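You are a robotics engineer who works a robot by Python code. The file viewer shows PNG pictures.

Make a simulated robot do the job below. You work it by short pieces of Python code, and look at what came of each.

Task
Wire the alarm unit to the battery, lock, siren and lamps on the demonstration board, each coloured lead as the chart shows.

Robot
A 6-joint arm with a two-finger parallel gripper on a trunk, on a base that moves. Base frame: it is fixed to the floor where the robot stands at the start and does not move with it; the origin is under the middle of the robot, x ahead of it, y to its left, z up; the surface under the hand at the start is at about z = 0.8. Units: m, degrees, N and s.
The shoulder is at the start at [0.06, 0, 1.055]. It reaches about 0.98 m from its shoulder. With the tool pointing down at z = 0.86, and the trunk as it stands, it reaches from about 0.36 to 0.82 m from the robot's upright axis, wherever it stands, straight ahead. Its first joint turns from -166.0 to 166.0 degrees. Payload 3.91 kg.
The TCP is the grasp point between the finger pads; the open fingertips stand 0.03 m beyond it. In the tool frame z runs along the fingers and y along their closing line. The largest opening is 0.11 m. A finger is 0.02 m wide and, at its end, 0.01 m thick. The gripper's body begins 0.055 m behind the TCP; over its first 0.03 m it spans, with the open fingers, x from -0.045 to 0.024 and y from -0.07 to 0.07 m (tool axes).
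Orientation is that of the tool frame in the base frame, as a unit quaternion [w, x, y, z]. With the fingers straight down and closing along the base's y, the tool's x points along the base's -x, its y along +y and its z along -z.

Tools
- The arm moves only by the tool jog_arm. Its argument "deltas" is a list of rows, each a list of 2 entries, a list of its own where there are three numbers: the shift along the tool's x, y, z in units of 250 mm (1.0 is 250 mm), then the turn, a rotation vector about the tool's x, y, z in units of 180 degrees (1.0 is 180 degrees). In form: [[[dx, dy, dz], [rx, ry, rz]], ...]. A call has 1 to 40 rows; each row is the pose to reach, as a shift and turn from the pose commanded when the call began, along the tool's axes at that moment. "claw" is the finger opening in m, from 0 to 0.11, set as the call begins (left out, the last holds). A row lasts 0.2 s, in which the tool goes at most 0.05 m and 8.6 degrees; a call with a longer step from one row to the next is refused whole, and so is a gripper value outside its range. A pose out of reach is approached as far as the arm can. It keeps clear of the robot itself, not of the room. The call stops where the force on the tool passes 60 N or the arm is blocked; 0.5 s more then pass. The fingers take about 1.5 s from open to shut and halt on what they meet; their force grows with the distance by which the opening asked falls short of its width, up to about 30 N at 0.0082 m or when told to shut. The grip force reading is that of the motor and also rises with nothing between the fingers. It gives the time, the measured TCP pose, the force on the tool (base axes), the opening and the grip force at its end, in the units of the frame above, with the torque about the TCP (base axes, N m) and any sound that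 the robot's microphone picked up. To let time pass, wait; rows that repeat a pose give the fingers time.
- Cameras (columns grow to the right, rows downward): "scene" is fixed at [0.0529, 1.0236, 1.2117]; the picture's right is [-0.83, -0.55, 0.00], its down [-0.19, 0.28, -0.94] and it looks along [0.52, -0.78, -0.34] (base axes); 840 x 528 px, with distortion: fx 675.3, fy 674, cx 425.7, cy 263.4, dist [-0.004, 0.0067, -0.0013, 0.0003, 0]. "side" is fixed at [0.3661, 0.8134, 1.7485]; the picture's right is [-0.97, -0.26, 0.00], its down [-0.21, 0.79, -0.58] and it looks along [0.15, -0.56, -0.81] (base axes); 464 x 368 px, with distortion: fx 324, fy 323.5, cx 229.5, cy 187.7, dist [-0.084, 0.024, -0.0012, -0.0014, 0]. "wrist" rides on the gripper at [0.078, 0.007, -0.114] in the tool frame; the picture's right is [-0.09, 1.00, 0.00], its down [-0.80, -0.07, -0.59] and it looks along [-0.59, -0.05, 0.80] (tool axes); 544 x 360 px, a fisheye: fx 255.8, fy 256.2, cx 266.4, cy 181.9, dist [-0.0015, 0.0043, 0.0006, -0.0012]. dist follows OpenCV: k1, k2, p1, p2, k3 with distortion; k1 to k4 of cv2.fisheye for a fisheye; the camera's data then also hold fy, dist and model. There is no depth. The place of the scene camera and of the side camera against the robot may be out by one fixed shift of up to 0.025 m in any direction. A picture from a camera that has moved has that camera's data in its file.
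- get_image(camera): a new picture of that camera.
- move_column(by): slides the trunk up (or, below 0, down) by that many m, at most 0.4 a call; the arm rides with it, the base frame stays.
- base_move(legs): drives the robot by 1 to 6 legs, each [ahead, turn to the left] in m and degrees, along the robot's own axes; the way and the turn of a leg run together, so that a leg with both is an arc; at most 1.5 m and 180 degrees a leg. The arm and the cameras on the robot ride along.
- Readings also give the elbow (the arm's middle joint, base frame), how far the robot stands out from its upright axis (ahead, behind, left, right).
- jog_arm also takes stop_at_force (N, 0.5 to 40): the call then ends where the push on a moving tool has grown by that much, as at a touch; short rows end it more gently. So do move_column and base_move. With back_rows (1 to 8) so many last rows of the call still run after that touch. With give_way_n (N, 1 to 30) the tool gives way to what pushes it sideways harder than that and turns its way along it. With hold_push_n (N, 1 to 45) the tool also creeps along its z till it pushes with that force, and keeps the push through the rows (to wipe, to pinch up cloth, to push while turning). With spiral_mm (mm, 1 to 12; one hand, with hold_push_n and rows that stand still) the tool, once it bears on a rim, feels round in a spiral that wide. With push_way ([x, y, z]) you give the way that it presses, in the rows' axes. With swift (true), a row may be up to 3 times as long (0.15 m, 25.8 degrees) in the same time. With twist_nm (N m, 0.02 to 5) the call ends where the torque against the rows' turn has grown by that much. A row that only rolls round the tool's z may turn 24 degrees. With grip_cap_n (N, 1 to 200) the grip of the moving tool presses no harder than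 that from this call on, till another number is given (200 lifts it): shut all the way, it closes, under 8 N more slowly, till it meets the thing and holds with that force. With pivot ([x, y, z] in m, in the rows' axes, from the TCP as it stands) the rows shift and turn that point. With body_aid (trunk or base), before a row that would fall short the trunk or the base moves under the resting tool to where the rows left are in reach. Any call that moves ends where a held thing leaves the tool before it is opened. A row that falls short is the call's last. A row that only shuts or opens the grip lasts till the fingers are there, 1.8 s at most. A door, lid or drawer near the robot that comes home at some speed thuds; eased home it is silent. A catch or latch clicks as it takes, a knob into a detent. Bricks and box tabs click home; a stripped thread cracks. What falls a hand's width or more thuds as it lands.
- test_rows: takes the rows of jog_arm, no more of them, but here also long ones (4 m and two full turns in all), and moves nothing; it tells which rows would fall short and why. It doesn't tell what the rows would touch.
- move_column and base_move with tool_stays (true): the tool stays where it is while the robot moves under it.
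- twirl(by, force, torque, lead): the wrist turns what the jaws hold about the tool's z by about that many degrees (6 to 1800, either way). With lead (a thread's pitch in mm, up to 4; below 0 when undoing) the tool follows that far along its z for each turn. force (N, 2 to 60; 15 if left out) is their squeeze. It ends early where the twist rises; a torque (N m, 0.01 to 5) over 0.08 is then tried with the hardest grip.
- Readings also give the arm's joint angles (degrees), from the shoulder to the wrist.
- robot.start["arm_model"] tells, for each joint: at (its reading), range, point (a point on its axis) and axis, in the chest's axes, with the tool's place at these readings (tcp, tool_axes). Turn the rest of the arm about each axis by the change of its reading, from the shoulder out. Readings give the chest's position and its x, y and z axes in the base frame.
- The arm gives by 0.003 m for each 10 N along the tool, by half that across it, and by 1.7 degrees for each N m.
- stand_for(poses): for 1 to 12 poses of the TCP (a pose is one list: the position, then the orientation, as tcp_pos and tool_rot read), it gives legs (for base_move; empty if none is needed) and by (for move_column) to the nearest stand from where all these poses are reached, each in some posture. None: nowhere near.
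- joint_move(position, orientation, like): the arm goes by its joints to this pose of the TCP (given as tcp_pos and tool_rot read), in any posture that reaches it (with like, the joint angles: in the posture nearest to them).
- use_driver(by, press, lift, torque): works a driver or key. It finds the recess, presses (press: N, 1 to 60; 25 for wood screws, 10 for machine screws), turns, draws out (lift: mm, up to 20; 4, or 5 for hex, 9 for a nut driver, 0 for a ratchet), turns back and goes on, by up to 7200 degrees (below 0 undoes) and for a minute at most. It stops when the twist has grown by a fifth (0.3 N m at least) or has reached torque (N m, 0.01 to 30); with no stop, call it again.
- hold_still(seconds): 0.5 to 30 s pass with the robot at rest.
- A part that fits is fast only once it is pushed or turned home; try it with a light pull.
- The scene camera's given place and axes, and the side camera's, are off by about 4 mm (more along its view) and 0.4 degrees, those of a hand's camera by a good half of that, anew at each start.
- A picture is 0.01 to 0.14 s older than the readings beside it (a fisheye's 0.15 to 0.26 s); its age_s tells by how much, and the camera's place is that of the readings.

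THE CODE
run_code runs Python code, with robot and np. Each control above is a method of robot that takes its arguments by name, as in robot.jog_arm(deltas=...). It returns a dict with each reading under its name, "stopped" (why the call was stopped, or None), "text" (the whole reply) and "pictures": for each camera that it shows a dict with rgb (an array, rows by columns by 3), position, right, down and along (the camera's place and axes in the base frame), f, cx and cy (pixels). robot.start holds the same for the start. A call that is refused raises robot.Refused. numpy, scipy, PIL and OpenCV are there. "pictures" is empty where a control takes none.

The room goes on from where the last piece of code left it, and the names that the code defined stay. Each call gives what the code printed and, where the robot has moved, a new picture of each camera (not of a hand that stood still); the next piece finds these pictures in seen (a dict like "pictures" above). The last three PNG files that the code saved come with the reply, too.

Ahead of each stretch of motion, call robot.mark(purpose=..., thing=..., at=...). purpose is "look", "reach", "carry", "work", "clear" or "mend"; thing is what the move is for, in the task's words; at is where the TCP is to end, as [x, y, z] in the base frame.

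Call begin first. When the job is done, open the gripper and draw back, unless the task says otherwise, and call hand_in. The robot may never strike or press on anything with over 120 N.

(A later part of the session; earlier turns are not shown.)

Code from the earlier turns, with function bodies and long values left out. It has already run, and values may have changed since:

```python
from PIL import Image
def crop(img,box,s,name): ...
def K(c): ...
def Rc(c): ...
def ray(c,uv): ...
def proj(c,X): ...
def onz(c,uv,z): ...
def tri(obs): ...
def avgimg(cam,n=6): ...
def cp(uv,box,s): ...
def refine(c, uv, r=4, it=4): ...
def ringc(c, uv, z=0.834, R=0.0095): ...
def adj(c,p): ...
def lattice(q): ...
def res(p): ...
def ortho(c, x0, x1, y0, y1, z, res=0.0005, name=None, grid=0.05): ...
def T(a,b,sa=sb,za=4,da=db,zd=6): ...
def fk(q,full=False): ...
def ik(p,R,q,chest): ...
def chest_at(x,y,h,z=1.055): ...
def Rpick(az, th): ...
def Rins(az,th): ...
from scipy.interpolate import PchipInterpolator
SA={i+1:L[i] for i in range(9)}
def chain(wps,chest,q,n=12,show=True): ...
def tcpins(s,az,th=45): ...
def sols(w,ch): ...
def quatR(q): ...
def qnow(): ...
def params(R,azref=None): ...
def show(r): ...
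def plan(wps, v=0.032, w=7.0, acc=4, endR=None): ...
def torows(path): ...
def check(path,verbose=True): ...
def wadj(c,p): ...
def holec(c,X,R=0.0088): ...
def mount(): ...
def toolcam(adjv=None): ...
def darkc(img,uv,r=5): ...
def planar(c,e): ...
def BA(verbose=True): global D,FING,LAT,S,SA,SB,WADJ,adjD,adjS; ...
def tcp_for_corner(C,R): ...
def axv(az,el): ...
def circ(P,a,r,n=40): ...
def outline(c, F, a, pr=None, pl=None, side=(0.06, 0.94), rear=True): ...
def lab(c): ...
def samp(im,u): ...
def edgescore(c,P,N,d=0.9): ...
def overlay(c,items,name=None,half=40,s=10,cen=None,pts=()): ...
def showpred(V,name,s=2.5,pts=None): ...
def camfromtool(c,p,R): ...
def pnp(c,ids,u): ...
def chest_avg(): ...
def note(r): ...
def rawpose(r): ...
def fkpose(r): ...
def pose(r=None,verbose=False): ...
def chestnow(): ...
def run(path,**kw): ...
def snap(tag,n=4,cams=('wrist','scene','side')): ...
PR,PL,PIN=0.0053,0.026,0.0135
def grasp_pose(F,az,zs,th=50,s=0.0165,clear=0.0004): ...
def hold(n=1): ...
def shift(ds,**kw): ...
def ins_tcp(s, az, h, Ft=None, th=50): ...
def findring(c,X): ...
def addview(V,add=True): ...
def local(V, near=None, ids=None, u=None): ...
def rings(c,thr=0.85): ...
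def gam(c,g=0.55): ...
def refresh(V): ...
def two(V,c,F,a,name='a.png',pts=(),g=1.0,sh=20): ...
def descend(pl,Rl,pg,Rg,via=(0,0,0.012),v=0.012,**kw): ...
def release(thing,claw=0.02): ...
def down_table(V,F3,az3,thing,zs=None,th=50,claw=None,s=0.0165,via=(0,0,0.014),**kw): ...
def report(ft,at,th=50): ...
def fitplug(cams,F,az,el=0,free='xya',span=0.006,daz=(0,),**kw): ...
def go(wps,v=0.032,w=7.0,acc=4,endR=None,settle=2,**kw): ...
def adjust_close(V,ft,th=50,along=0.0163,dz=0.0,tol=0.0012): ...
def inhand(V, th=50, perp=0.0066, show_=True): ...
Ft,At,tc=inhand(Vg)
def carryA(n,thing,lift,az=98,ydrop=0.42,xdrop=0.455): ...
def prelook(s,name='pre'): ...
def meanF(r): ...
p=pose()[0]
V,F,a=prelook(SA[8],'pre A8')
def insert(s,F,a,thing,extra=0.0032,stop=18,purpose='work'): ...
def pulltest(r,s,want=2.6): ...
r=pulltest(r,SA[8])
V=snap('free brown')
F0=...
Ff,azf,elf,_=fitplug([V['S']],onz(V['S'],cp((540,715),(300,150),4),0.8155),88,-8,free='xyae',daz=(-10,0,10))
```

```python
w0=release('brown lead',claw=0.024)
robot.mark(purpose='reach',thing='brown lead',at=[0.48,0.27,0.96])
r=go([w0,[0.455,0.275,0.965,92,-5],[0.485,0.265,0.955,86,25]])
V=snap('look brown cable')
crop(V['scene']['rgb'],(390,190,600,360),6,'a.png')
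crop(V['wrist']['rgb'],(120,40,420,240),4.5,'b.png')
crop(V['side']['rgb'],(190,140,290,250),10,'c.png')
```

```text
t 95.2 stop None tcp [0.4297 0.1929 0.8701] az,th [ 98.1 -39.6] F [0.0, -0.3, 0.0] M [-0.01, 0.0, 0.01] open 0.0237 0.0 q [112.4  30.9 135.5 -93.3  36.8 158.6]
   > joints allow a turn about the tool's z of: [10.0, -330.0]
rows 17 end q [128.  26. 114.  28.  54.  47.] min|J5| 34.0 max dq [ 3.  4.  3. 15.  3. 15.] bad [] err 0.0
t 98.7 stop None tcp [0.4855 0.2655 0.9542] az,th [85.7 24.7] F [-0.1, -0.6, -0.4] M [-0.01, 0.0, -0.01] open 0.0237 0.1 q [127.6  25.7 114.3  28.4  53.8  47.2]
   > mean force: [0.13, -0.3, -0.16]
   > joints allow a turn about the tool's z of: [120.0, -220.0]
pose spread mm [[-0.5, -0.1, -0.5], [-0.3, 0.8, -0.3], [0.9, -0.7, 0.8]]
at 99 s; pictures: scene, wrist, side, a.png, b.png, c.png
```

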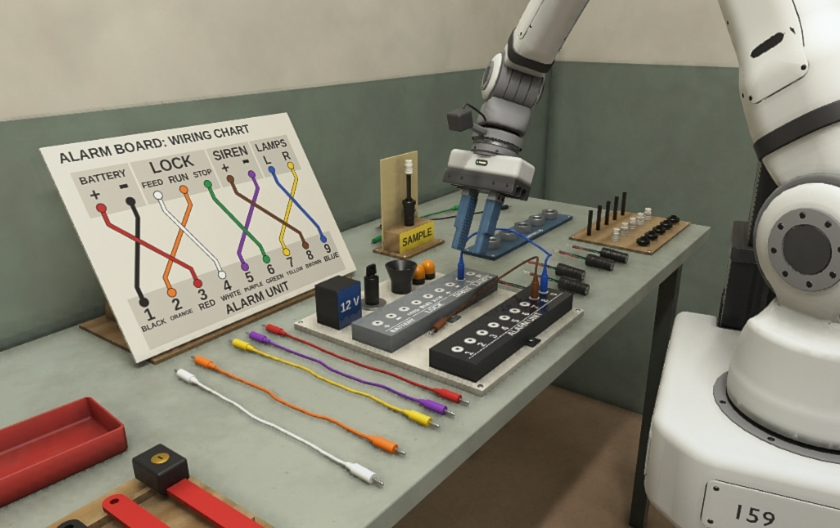

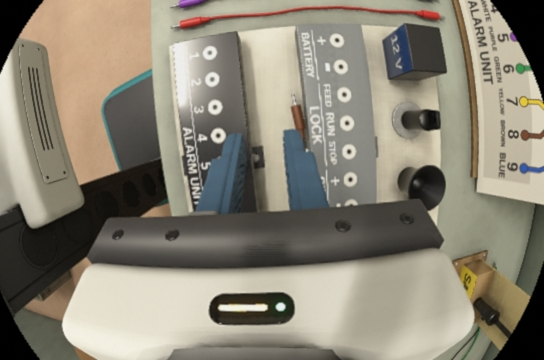

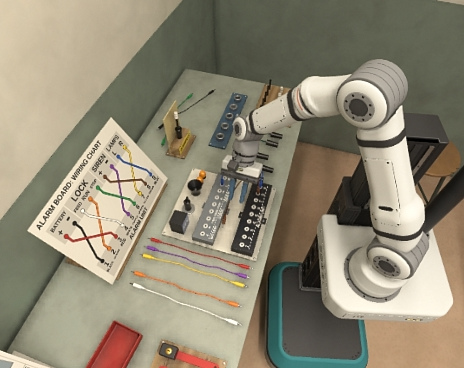

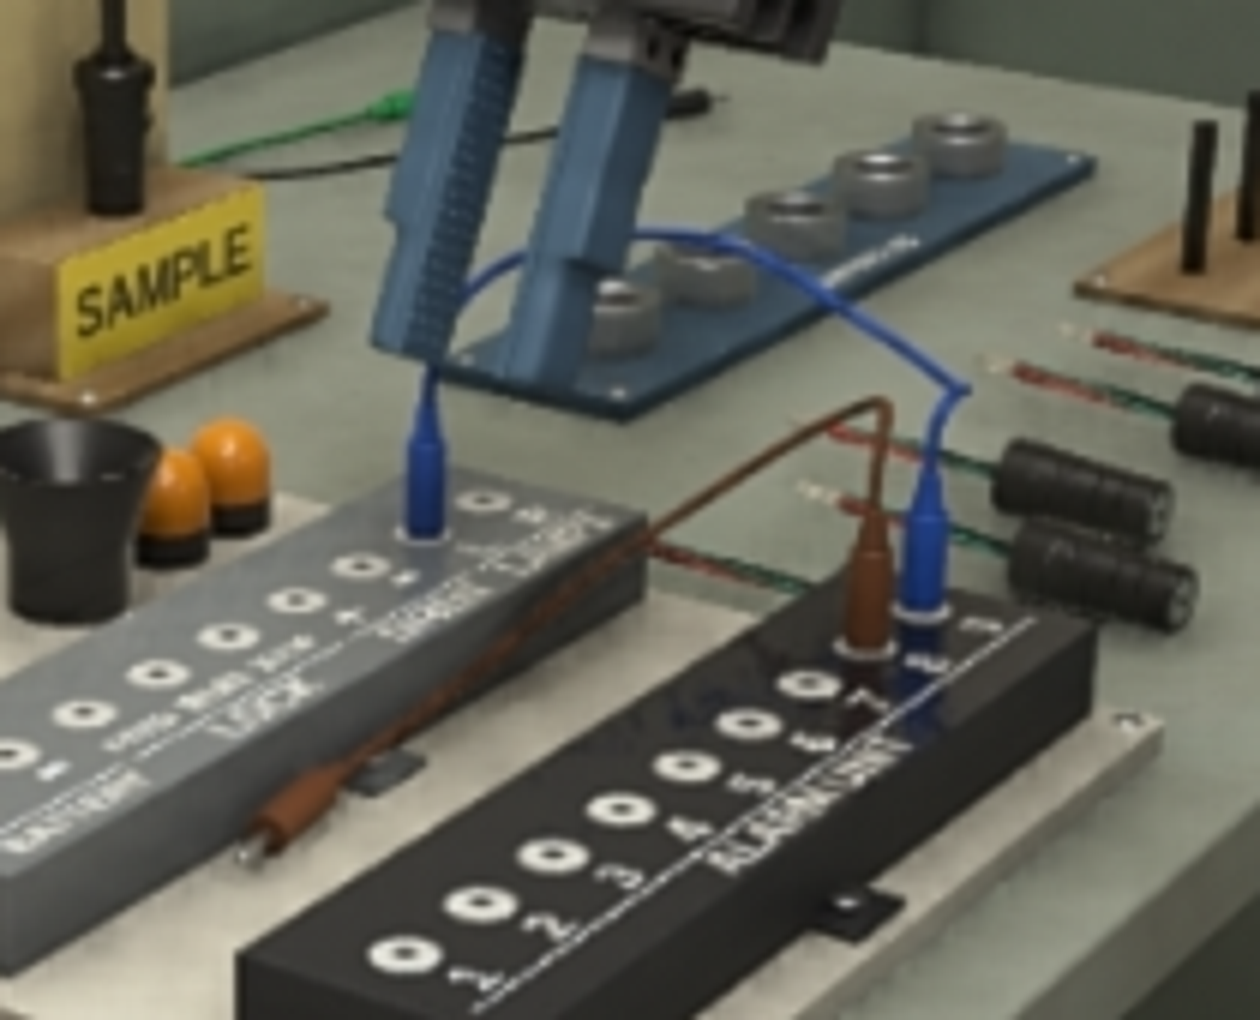

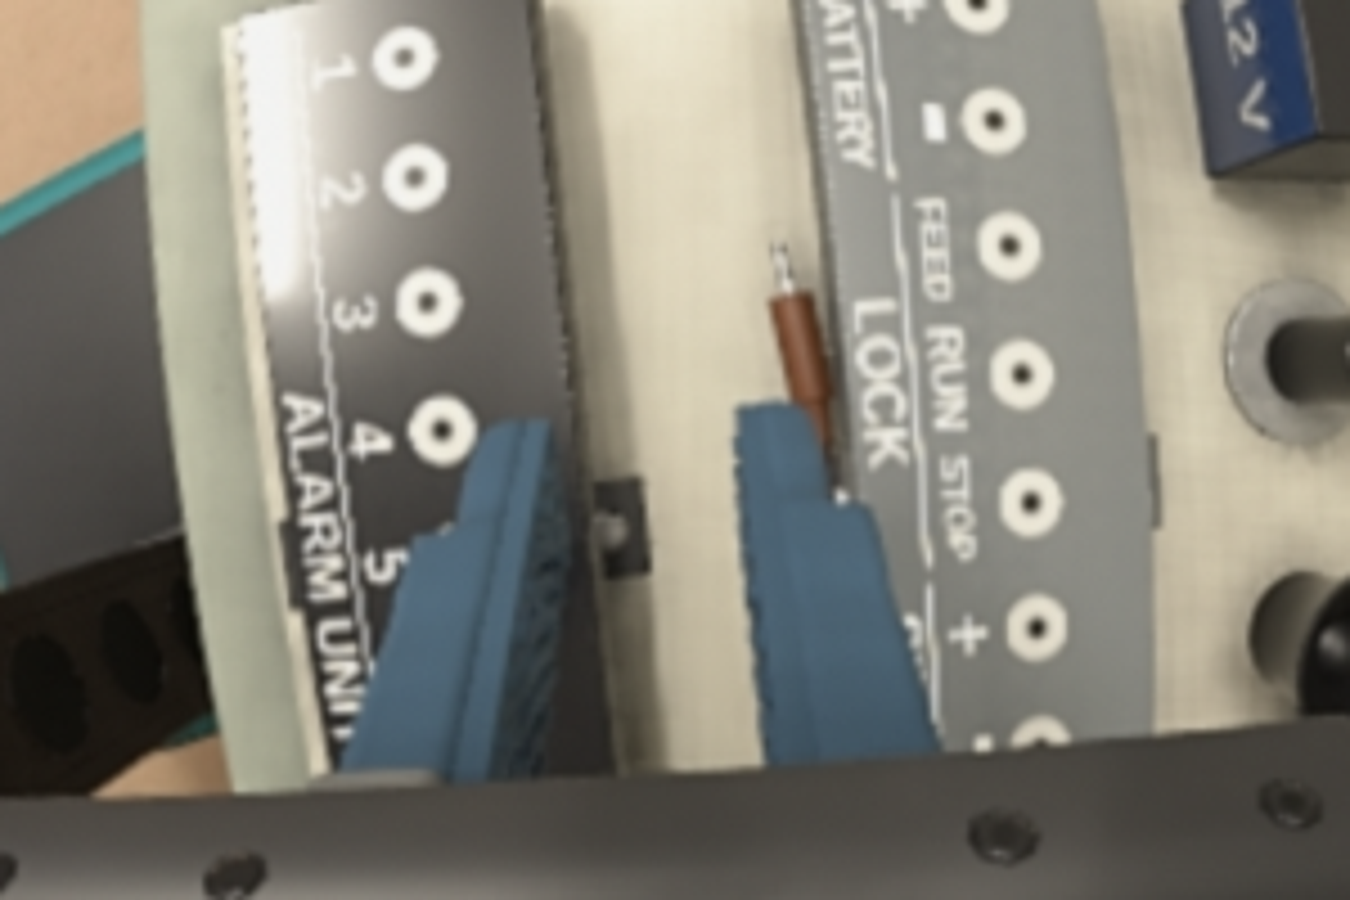

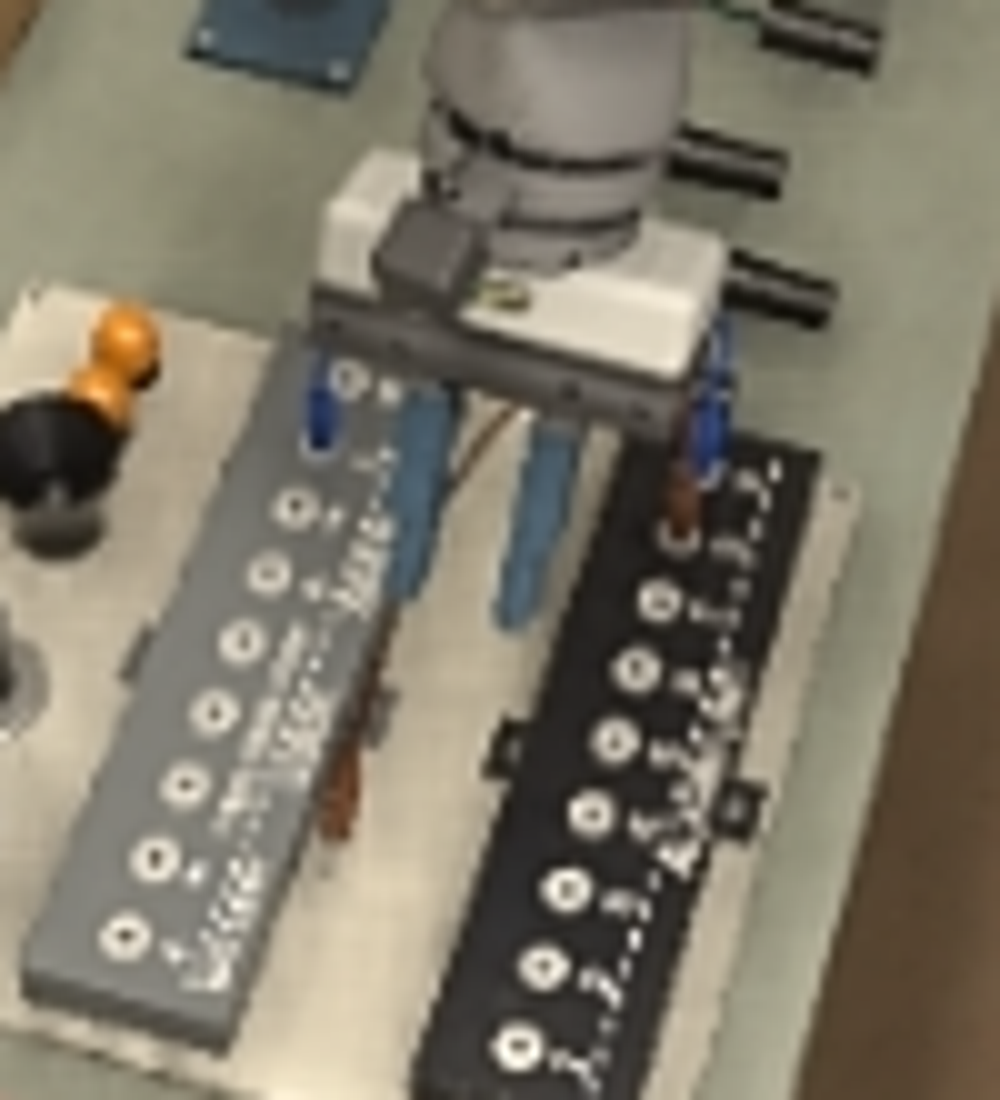

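```python
addview(V);
def dense(pts,box,s,n=300):
    p=np.array([cp(q,box,s) for q in pts]);t=np.r_[0,np.cumsum(np.linalg.norm(np.diff(p,axis=0),axis=1))]
    return PchipInterpolator(t,p)(np.linspace(0,t[-1],n))
def match(c1,u,c2,curve):
    best=None
    for w in curve:
        X,e=tri([(c1,u),(c2,w)]);s=np.linalg.norm(proj(c1,X)-u)+np.linalg.norm(proj(c2,X)-w)
        if best is None or s<best[0]:best=(s,X)
    return best[1],round(best[0],2)
cs=dense([(355,765),(400,728),(470,675),(540,617),(600,570),(660,530),(740,477),(810,428),(860,405),(882,402)],(390,190),6,150)
for q in [(352,735),(368,680),(388,615),(445,500),(475,450),(510,410)]:
    print(q,*match(V['D'],cp(q,(190,140),10),V['S'],cs))
pl,Rl,cl=local(V)
F3,az3,el3,_=fitplug([cl,V['S']],np.array([0.52,0.3086,0.8147]),95,-2,free='xyzae',span=0.002);print(F3,az3,el3)
two(V,cl,F3,axv(az3,el3))
ortho(V['D'],0.41,0.6,0.1,0.34,0.836,0.0002,'b.png',0.02);
```

```text
rings [(0, 0.96), (1, 0.96), (2, 0.98), (3, 0.98), (9, 0.91), (10, 0.92), (11, 0.92), (12, 0.92), (13, 0.92), (14, 0.91)]
(352, 735) [0.523  0.2686 0.8162] 1.72
(368, 680) [0.525  0.2468 0.8153] 0.06
(388, 615) [0.5249 0.2205 0.817 ] 0.14
(445, 500) [0.5153 0.1775 0.8309] 0.22
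(475, 450) [0.5096 0.1585 0.8373] 0.04
(510, 410) [0.5007 0.144  0.8451] 0.04
local corr mm [ 0.44  0.23 -1.47] deg [-0.01 -0.04  0.11] n 10 res 0.15
[0.5199 0.3092 0.8149] 94.11432567936771 -1.229709292385917
at 99 s; pictures: a.png, b.png
```

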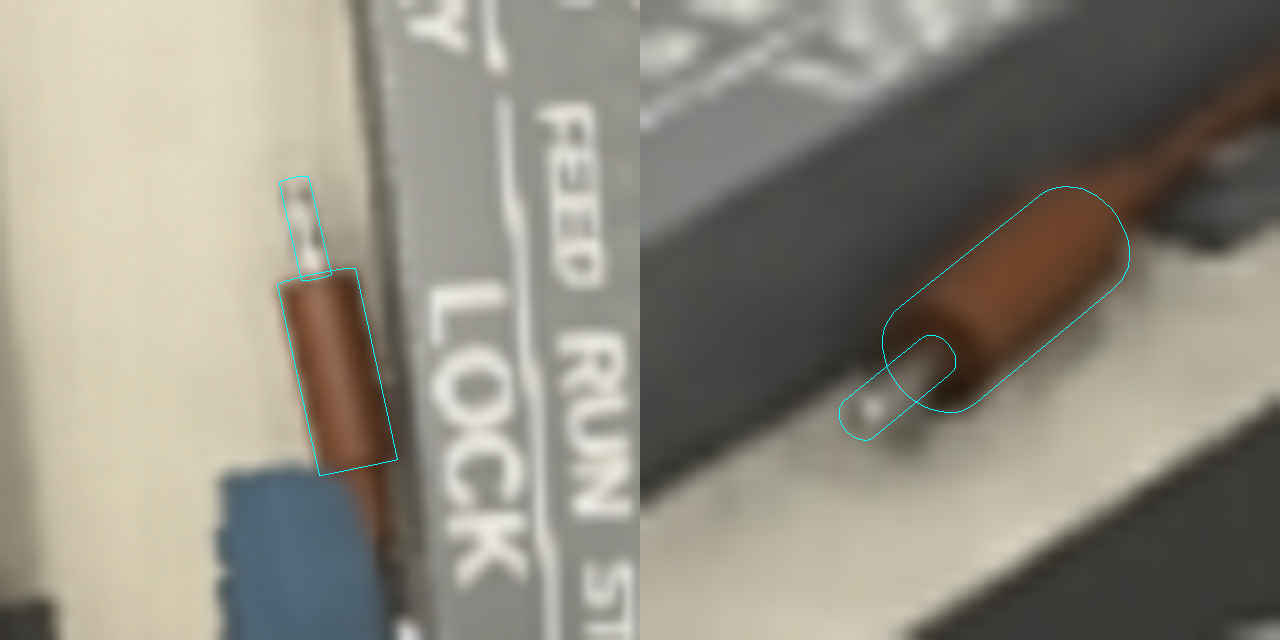

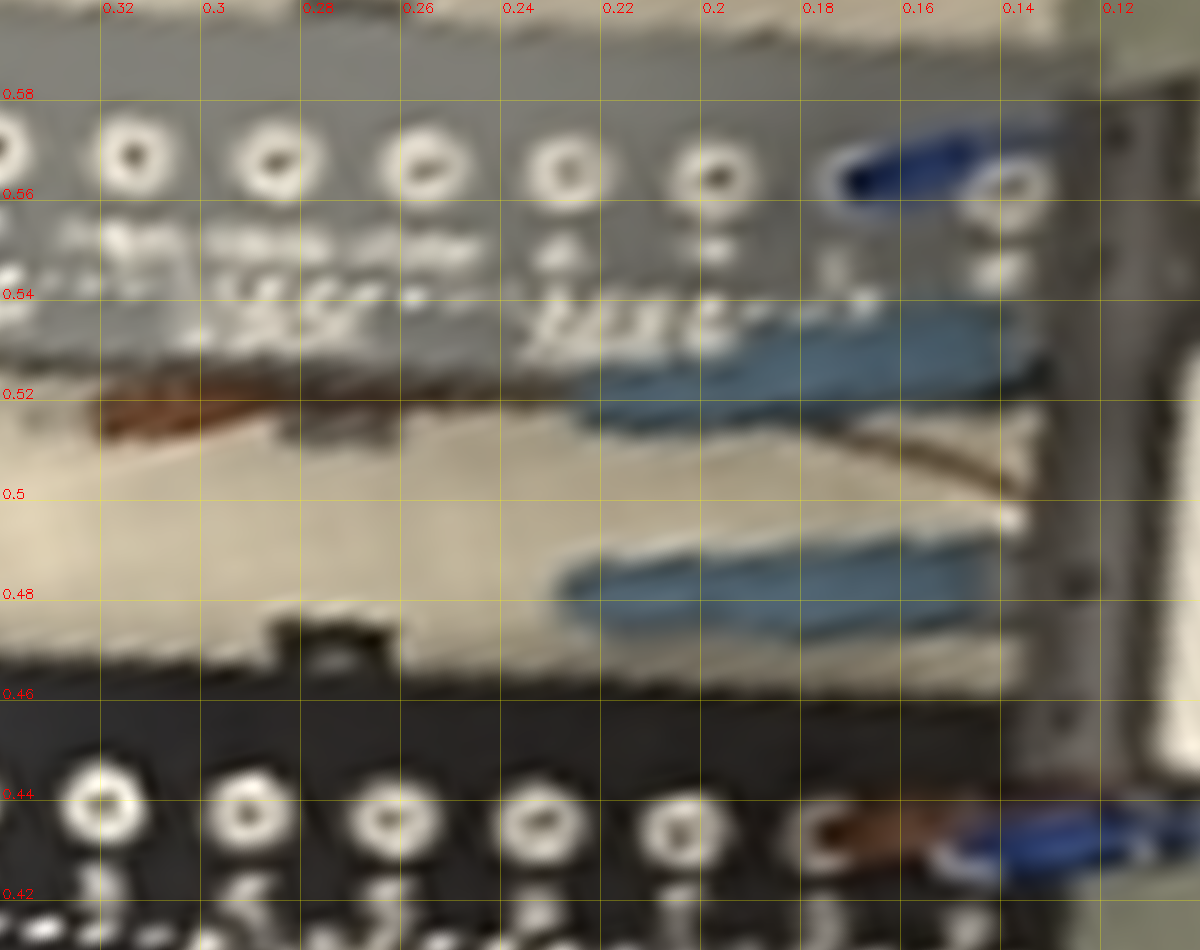

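```python
robot.mark(purpose='mend',thing='brown lead',at=[0.499,0.152,0.895])
r=go([[0.495,0.20,0.93,82,0],[0.499,0.152,0.895,80,-12]],claw=0.03,v=0.025)
V=snap('over brown cable')
pl,Rl,cl=local(V)
crop(V['scene']['rgb'],(390,190,600,360),6,'a.png')
crop(V['wrist']['rgb'],(140,20,400,230),5,'b.png')
```

```text
rows 12 end q [125.  32. 112. -21.  35.  92.] min|J5| 35.0 max dq [1. 2. 0. 8. 3. 8.] bad [] err 0.0
t 101.2 stop None tcp [0.5    0.1532 0.8958] az,th [ 80.2 -11.9] F [0.4, 0.0, -0.7] M [0.0, 0.01, 0.03] open 0.0297 0.1 q [124.6  32.2 111.9 -20.6  34.5  92.4]
   > mean force: [0.56, -0.01, -0.08]
   > joints allow a turn about the tool's z of: [80.0, -260.0]
pose spread mm [[-0.4, 0.2, -0.5], [-0.4, 0.8, -0.4], [0.9, -1.0, 0.8]]
local corr mm [ 0.09 -0.33 -1.64] deg [-0.02 -0.03 -0.14] n 4 res 0.12
at 101 s; pictures: scene, wrist, side, a.png, b.png
```

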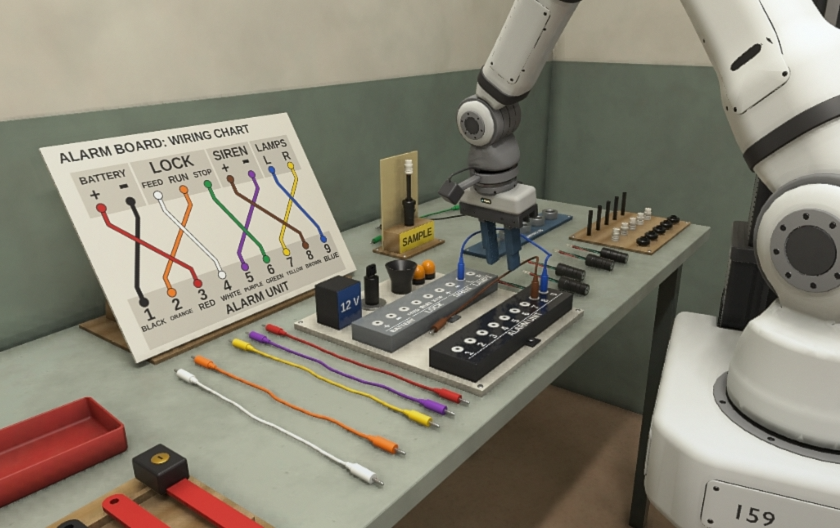

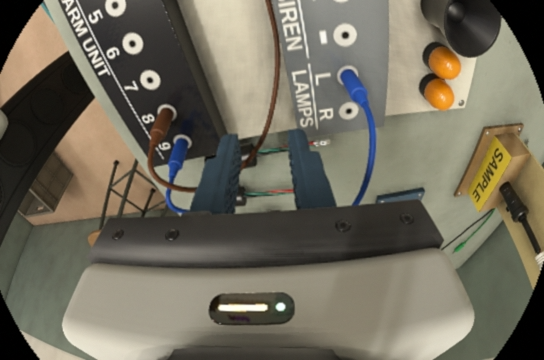

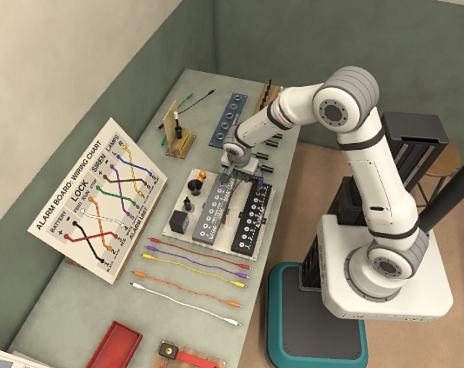

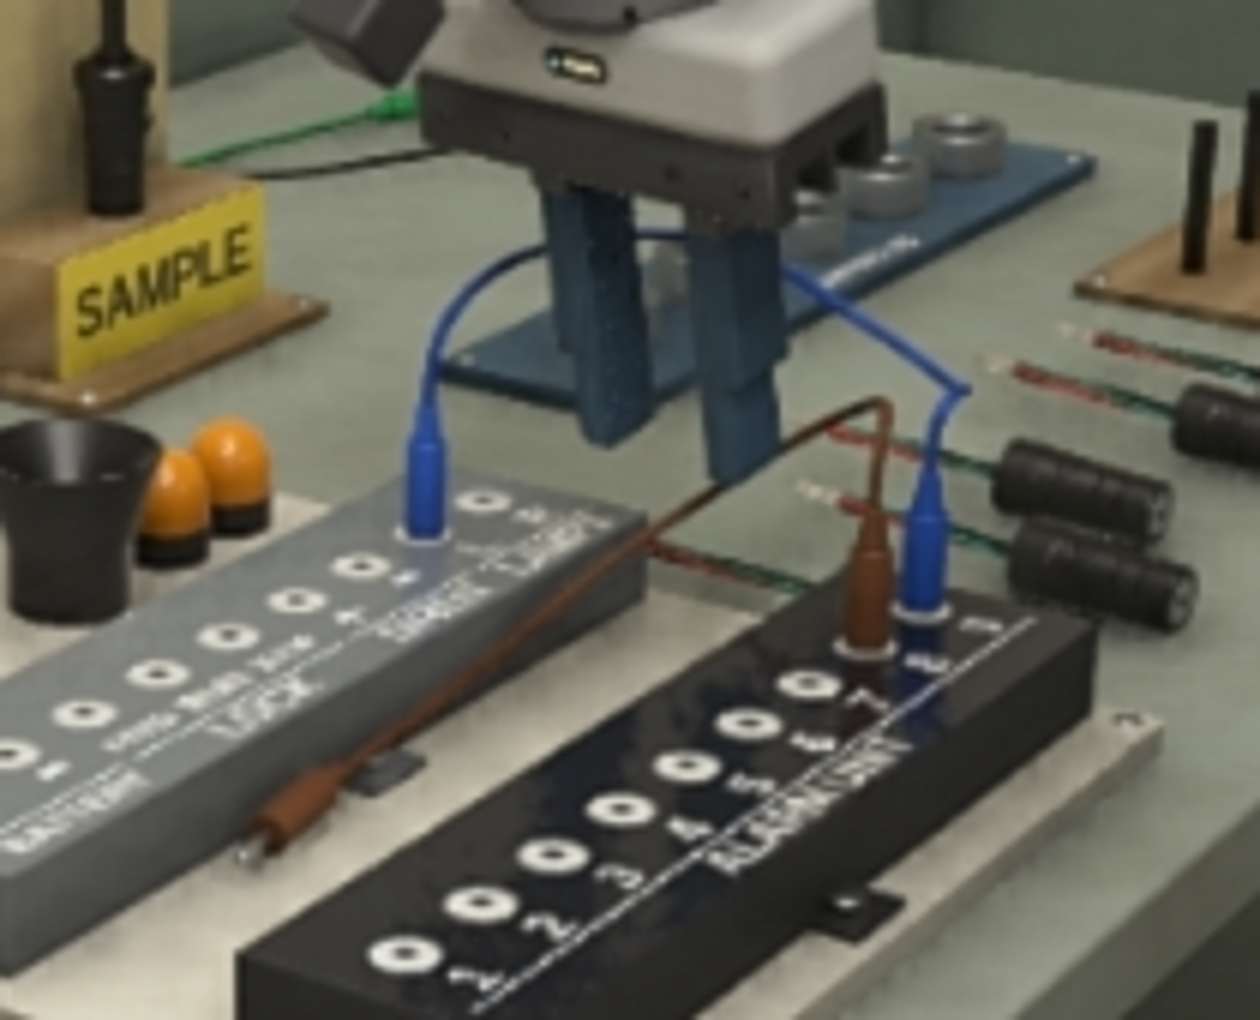

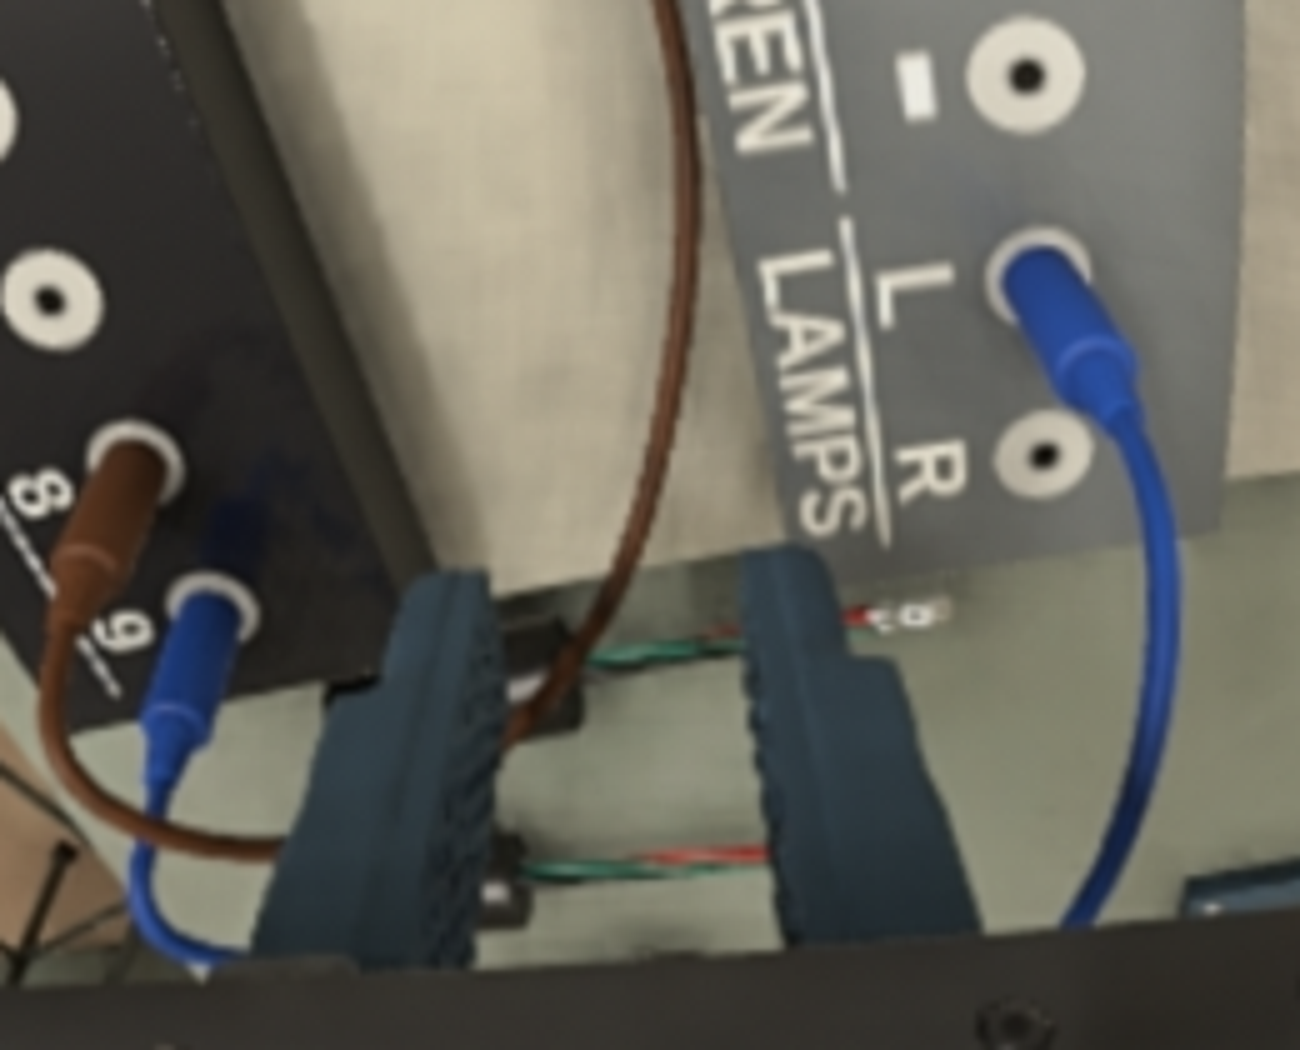

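```python
for q in [(665,0),(686,130),(685,260),(668,400),(640,520),(605,610),(560,680),(515,738),(275,853),(180,845),(100,805),(55,730)]:
    print(q,*match(cl,cp(q,(140,20),5),V['S'],cs))
print(pl,[pl+Rl@[x,y,0.03] for x in(-.01,.01) for y in(-.015,.015)])
```

```text
(665, 0) [0.5225 0.2119 0.8201] 0.4
(686, 130) [0.521  0.1944 0.8234] 0.1
(685, 260) [0.5166 0.1783 0.8294] 0.09
(668, 400) [0.5099 0.1617 0.8369] 0.06
(640, 520) [0.5021 0.1477 0.8438] 0.47
(605, 610) [0.4945 0.1386 0.8505] 0.42
(560, 680) [0.4867 0.1338 0.8574] 0.08
(515, 738) [0.4795 0.1312 0.8644] 0.12
(275, 853) [0.4505 0.1403 0.8856] 0.38
(180, 845) [0.4426 0.1501 0.8904] 0.4
(100, 805) [0.4395 0.1629 0.8943] 0.38
(55, 730) [0.442  0.1761 0.8954] 0.55
[0.5001 0.1529 0.8941] [array([0.4827, 0.1397, 0.8668]), array([0.5122, 0.1345, 0.8669]), array([0.4861, 0.159 , 0.8627]), array([0.5156, 0.1538, 0.8628])]
at 101 s; pictures: none, as the robot has not moved
```

```python
off=V['pose'][0]-pl
def W(x,y,z,az,th): return np.r_[np.array([x,y,z])+off,az,th]
robot.mark(purpose='mend',thing='brown lead',at=[0.494,0.243,0.8445])
r=go([W(0.5005,0.159,0.870,80,-12)],v=0.012,acc=2,settle=0)
r=go([W(0.494,0.160,0.862,82,-11),W(0.491,0.175,0.847,86,-6),W(0.492,0.215,0.8435,88,3),W(0.493,0.243,0.8438,88,10)],v=0.010,w=4,acc=2,claw=0.013)
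V=snap('slid brown')
pl,Rl,cl=local(V);print(pl)
crop(V['scene']['rgb'],(390,190,600,360),6,'a.png')
crop(V['wrist']['rgb'],(140,0,400,210),5,'b.png')
```

```text
rows 5 end q [124.  35. 112. -22.  32.  95.] min|J5| 32.0 max dq [0. 1. 0. 1. 1. 1.] bad [] err 0.0
t 102.7 stop None tcp [0.4998 0.1587 0.8707] az,th [ 80.2 -11.9] F [0.1, -0.5, 1.2] M [0.01, -0.03, -0.04] open 0.0297 0.0 q [124.   34.7 112.6 -22.4  31.6  95.1]
   > joints allow a turn about the tool's z of: [70.0, -260.0]
rows 14 end q [124.  36. 116.  17.  33.  53.] min|J5| 28.0 max dq [0. 1. 1. 5. 2. 6.] bad [] err 0.0
t 105.5 stop None tcp [0.4936 0.2443 0.845 ] az,th [87.9  9.9] F [0.0, -0.3, 0.1] M [0.02, 0.0, 0.0] open 0.0128 0.0 q [123.7  36.3 115.6  16.6  33.2  54.3]
   > mean force: [-0.22, 0.09, -0.04]
   > joints allow a turn about the tool's z of: [110.0, -220.0]
pose spread mm [[0.2, 0.3, 0.2], [-0.6, 0.7, -0.4], [0.5, -1.0, 0.1]]
local corr mm [-0.44 -1.57 -1.73] deg [-0.07 -0.11 -0.15] n 8 res 0.37
[0.4932 0.2427 0.8432]
at 106 s; pictures: scene, wrist, side, a.png, b.png
```

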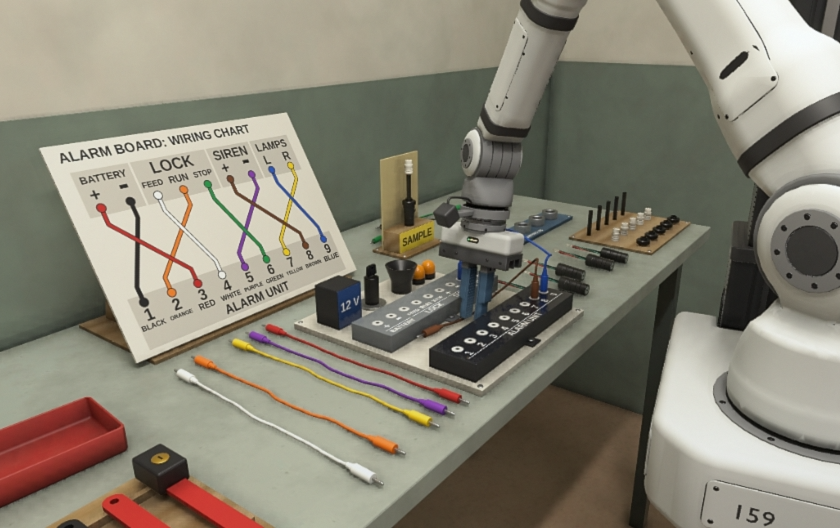

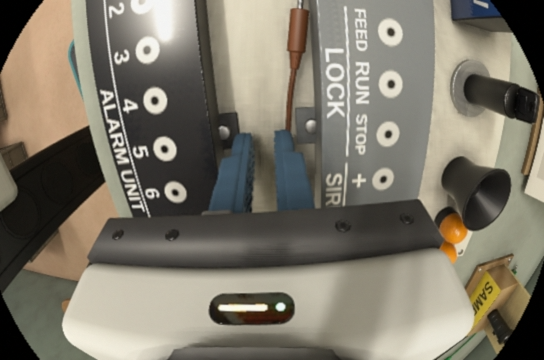

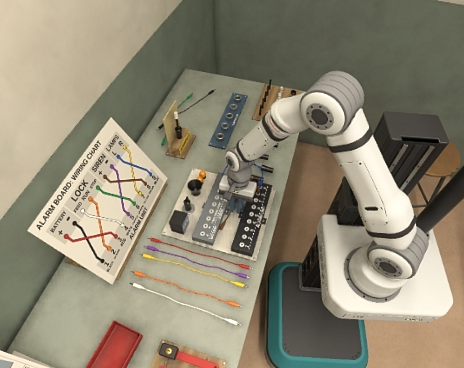

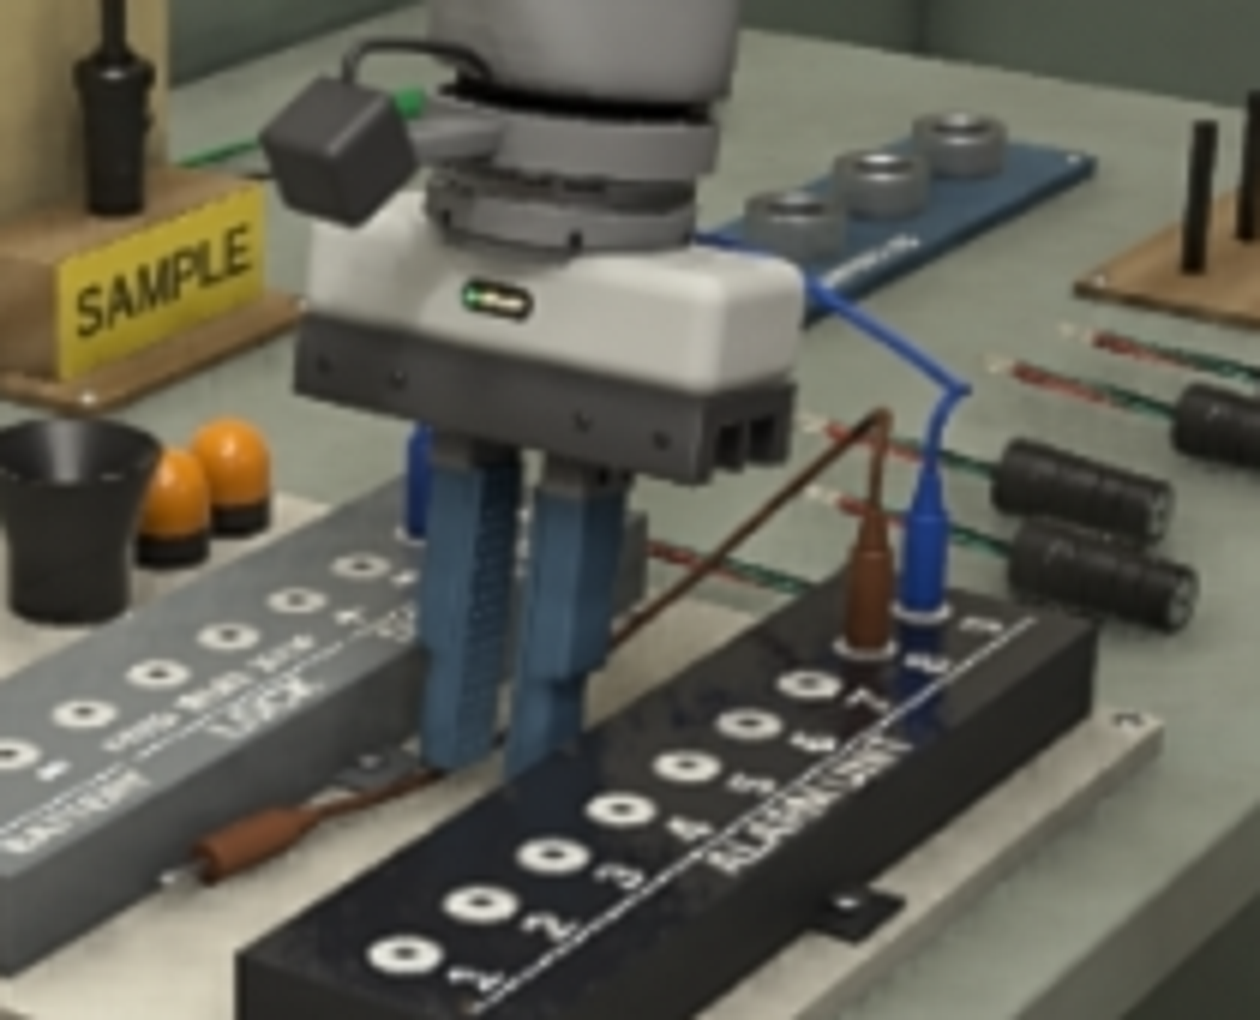

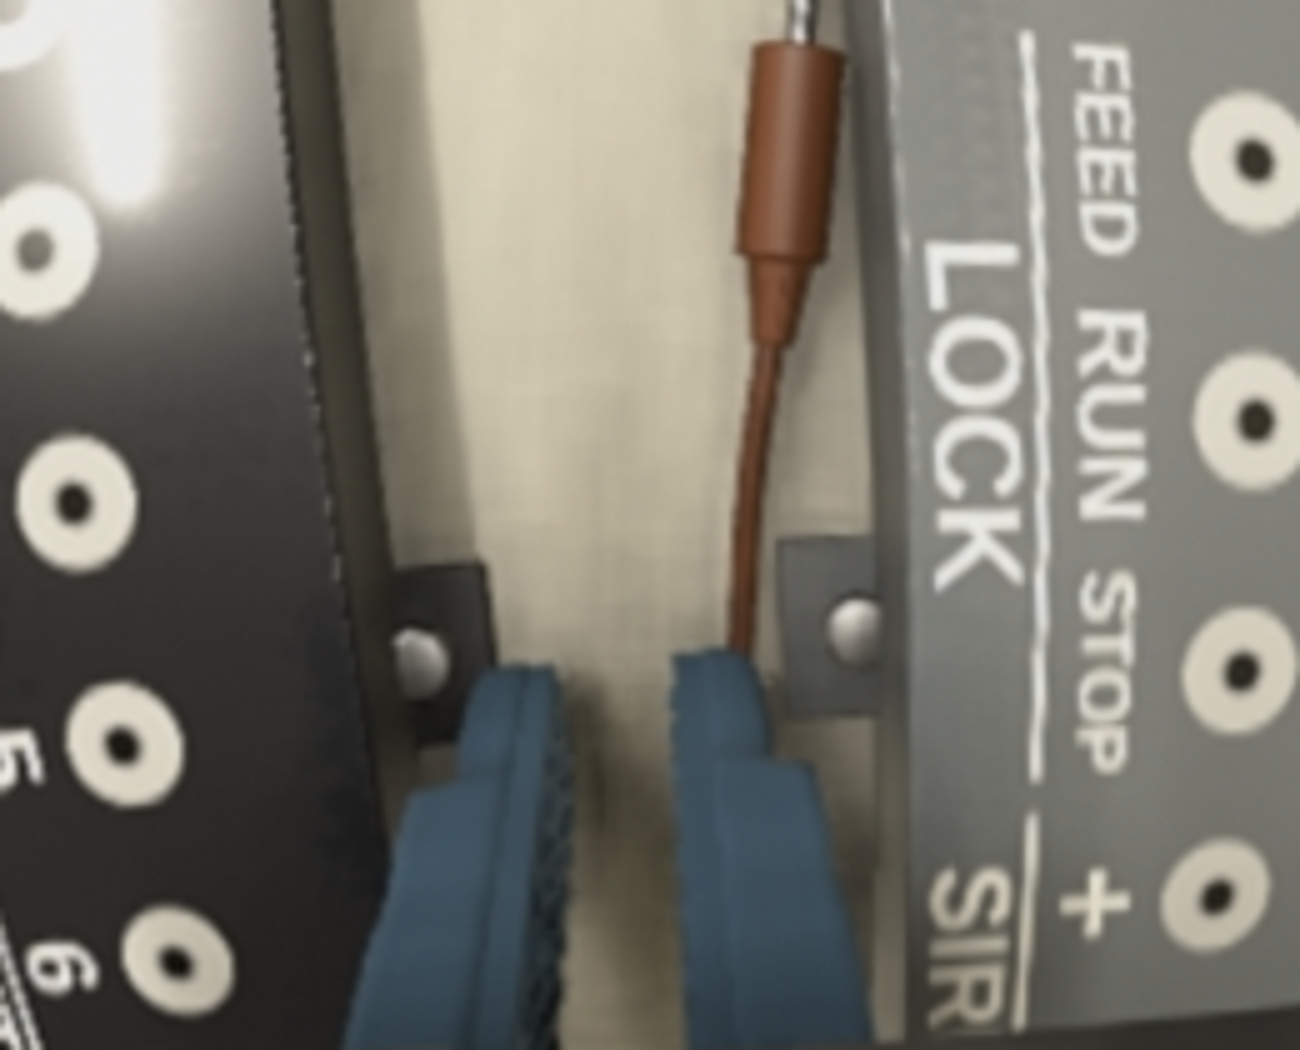

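```python
addview(V)
F3,az3,el3,_=fitplug([cl,V['S']],onz(cl,cp((798,45),(140,0),5),0.8148),78,0,free='xyzae',span=0.002);print(F3,az3,el3)
cs=dense([(310,820),(350,805),(400,787),(435,772)],(390,190),6,60)
for q in [(770,350),(752,470),(744,560),(740,645)]:
    print(q,*match(cl,cp(q,(140,0),5),V['S'],cs))
ortho(cl,0.455,0.545,0.225,0.345,0.812,0.0001,'a.png',0.01);
```

```text
rings [(2, 0.86), (3, 0.99), (4, 0.99), (5, 0.99), (11, 0.89), (12, 0.9), (13, 0.9), (14, 0.91)]
[0.5235 0.3293 0.8148] 78.92617746316583 1.1343276885520666
(770, 350) [0.5163 0.2933 0.8141] 0.08
(752, 470) [0.5128 0.2789 0.8137] 0.19
(744, 560) [0.5107 0.2677 0.8129] 0.12
(740, 645) [0.5092 0.2567 0.8122] 0.06
at 106 s; pictures: a.png
```

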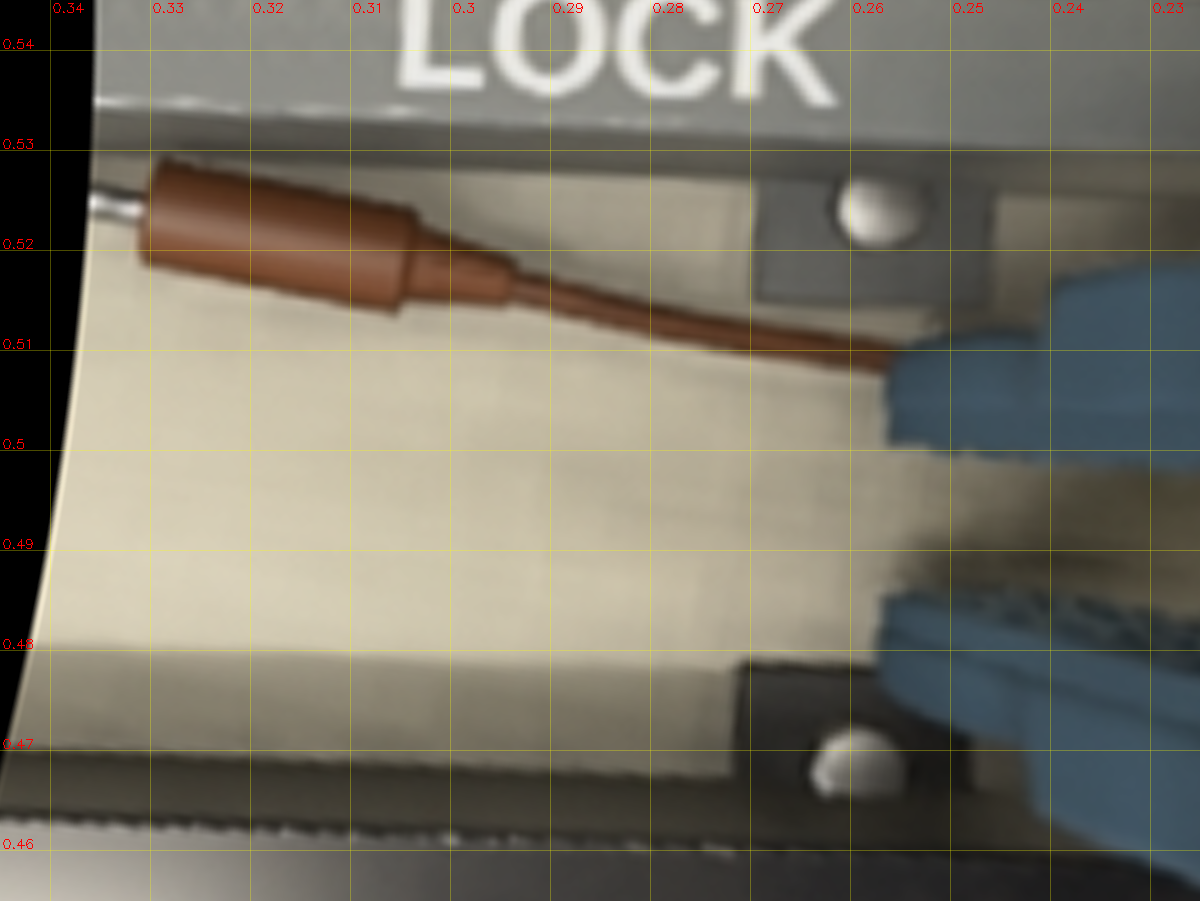

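```python
off=V['pose'][0]-pl
robot.mark(purpose='mend',thing='brown lead',at=[0.5,0.24,0.845])
r=go([W(0.4995,0.240,0.8445,88,4)],v=0.004,w=3,acc=1,claw=0.026)
V=snap('cable in slot',cams=('wrist','scene'))
pl,Rl,cl=local(V);print(pl)
crop(V['scene']['rgb'],(390,230,600,360),6,'a.png')
crop(V['wrist']['rgb'],(140,0,400,210),5,'b.png')
```

```text
rows 5 end q [121.  36. 116.   8.  30.  64.] min|J5| 30.0 max dq [1. 0. 0. 4. 1. 4.] bad [] err 0.0
t 107.0 stop None tcp [0.4995 0.2409 0.8467] az,th [88.   3.9] F [0.0, -0.6, 0.3] M [0.0, -0.02, 0.02] open 0.0256 0.0 q [121.4  35.6 115.9   7.4  30.   64.4]
   > mean force: [0.22, -0.08, -0.03]
   > joints allow a turn about the tool's z of: [110.0, -230.0]
pose spread mm [[-0.6, -0.2, -0.1], [-0.1, 1.2, 0.0], [0.7, -0.9, 0.1]]
local corr mm [ 0.66 -0.97 -1.44] deg [ 0.03 -0.04 -0.13] n 8 res 0.29
[0.5002 0.24   0.8453]
at 107 s; pictures: scene, wrist, side, a.png, b.png
```

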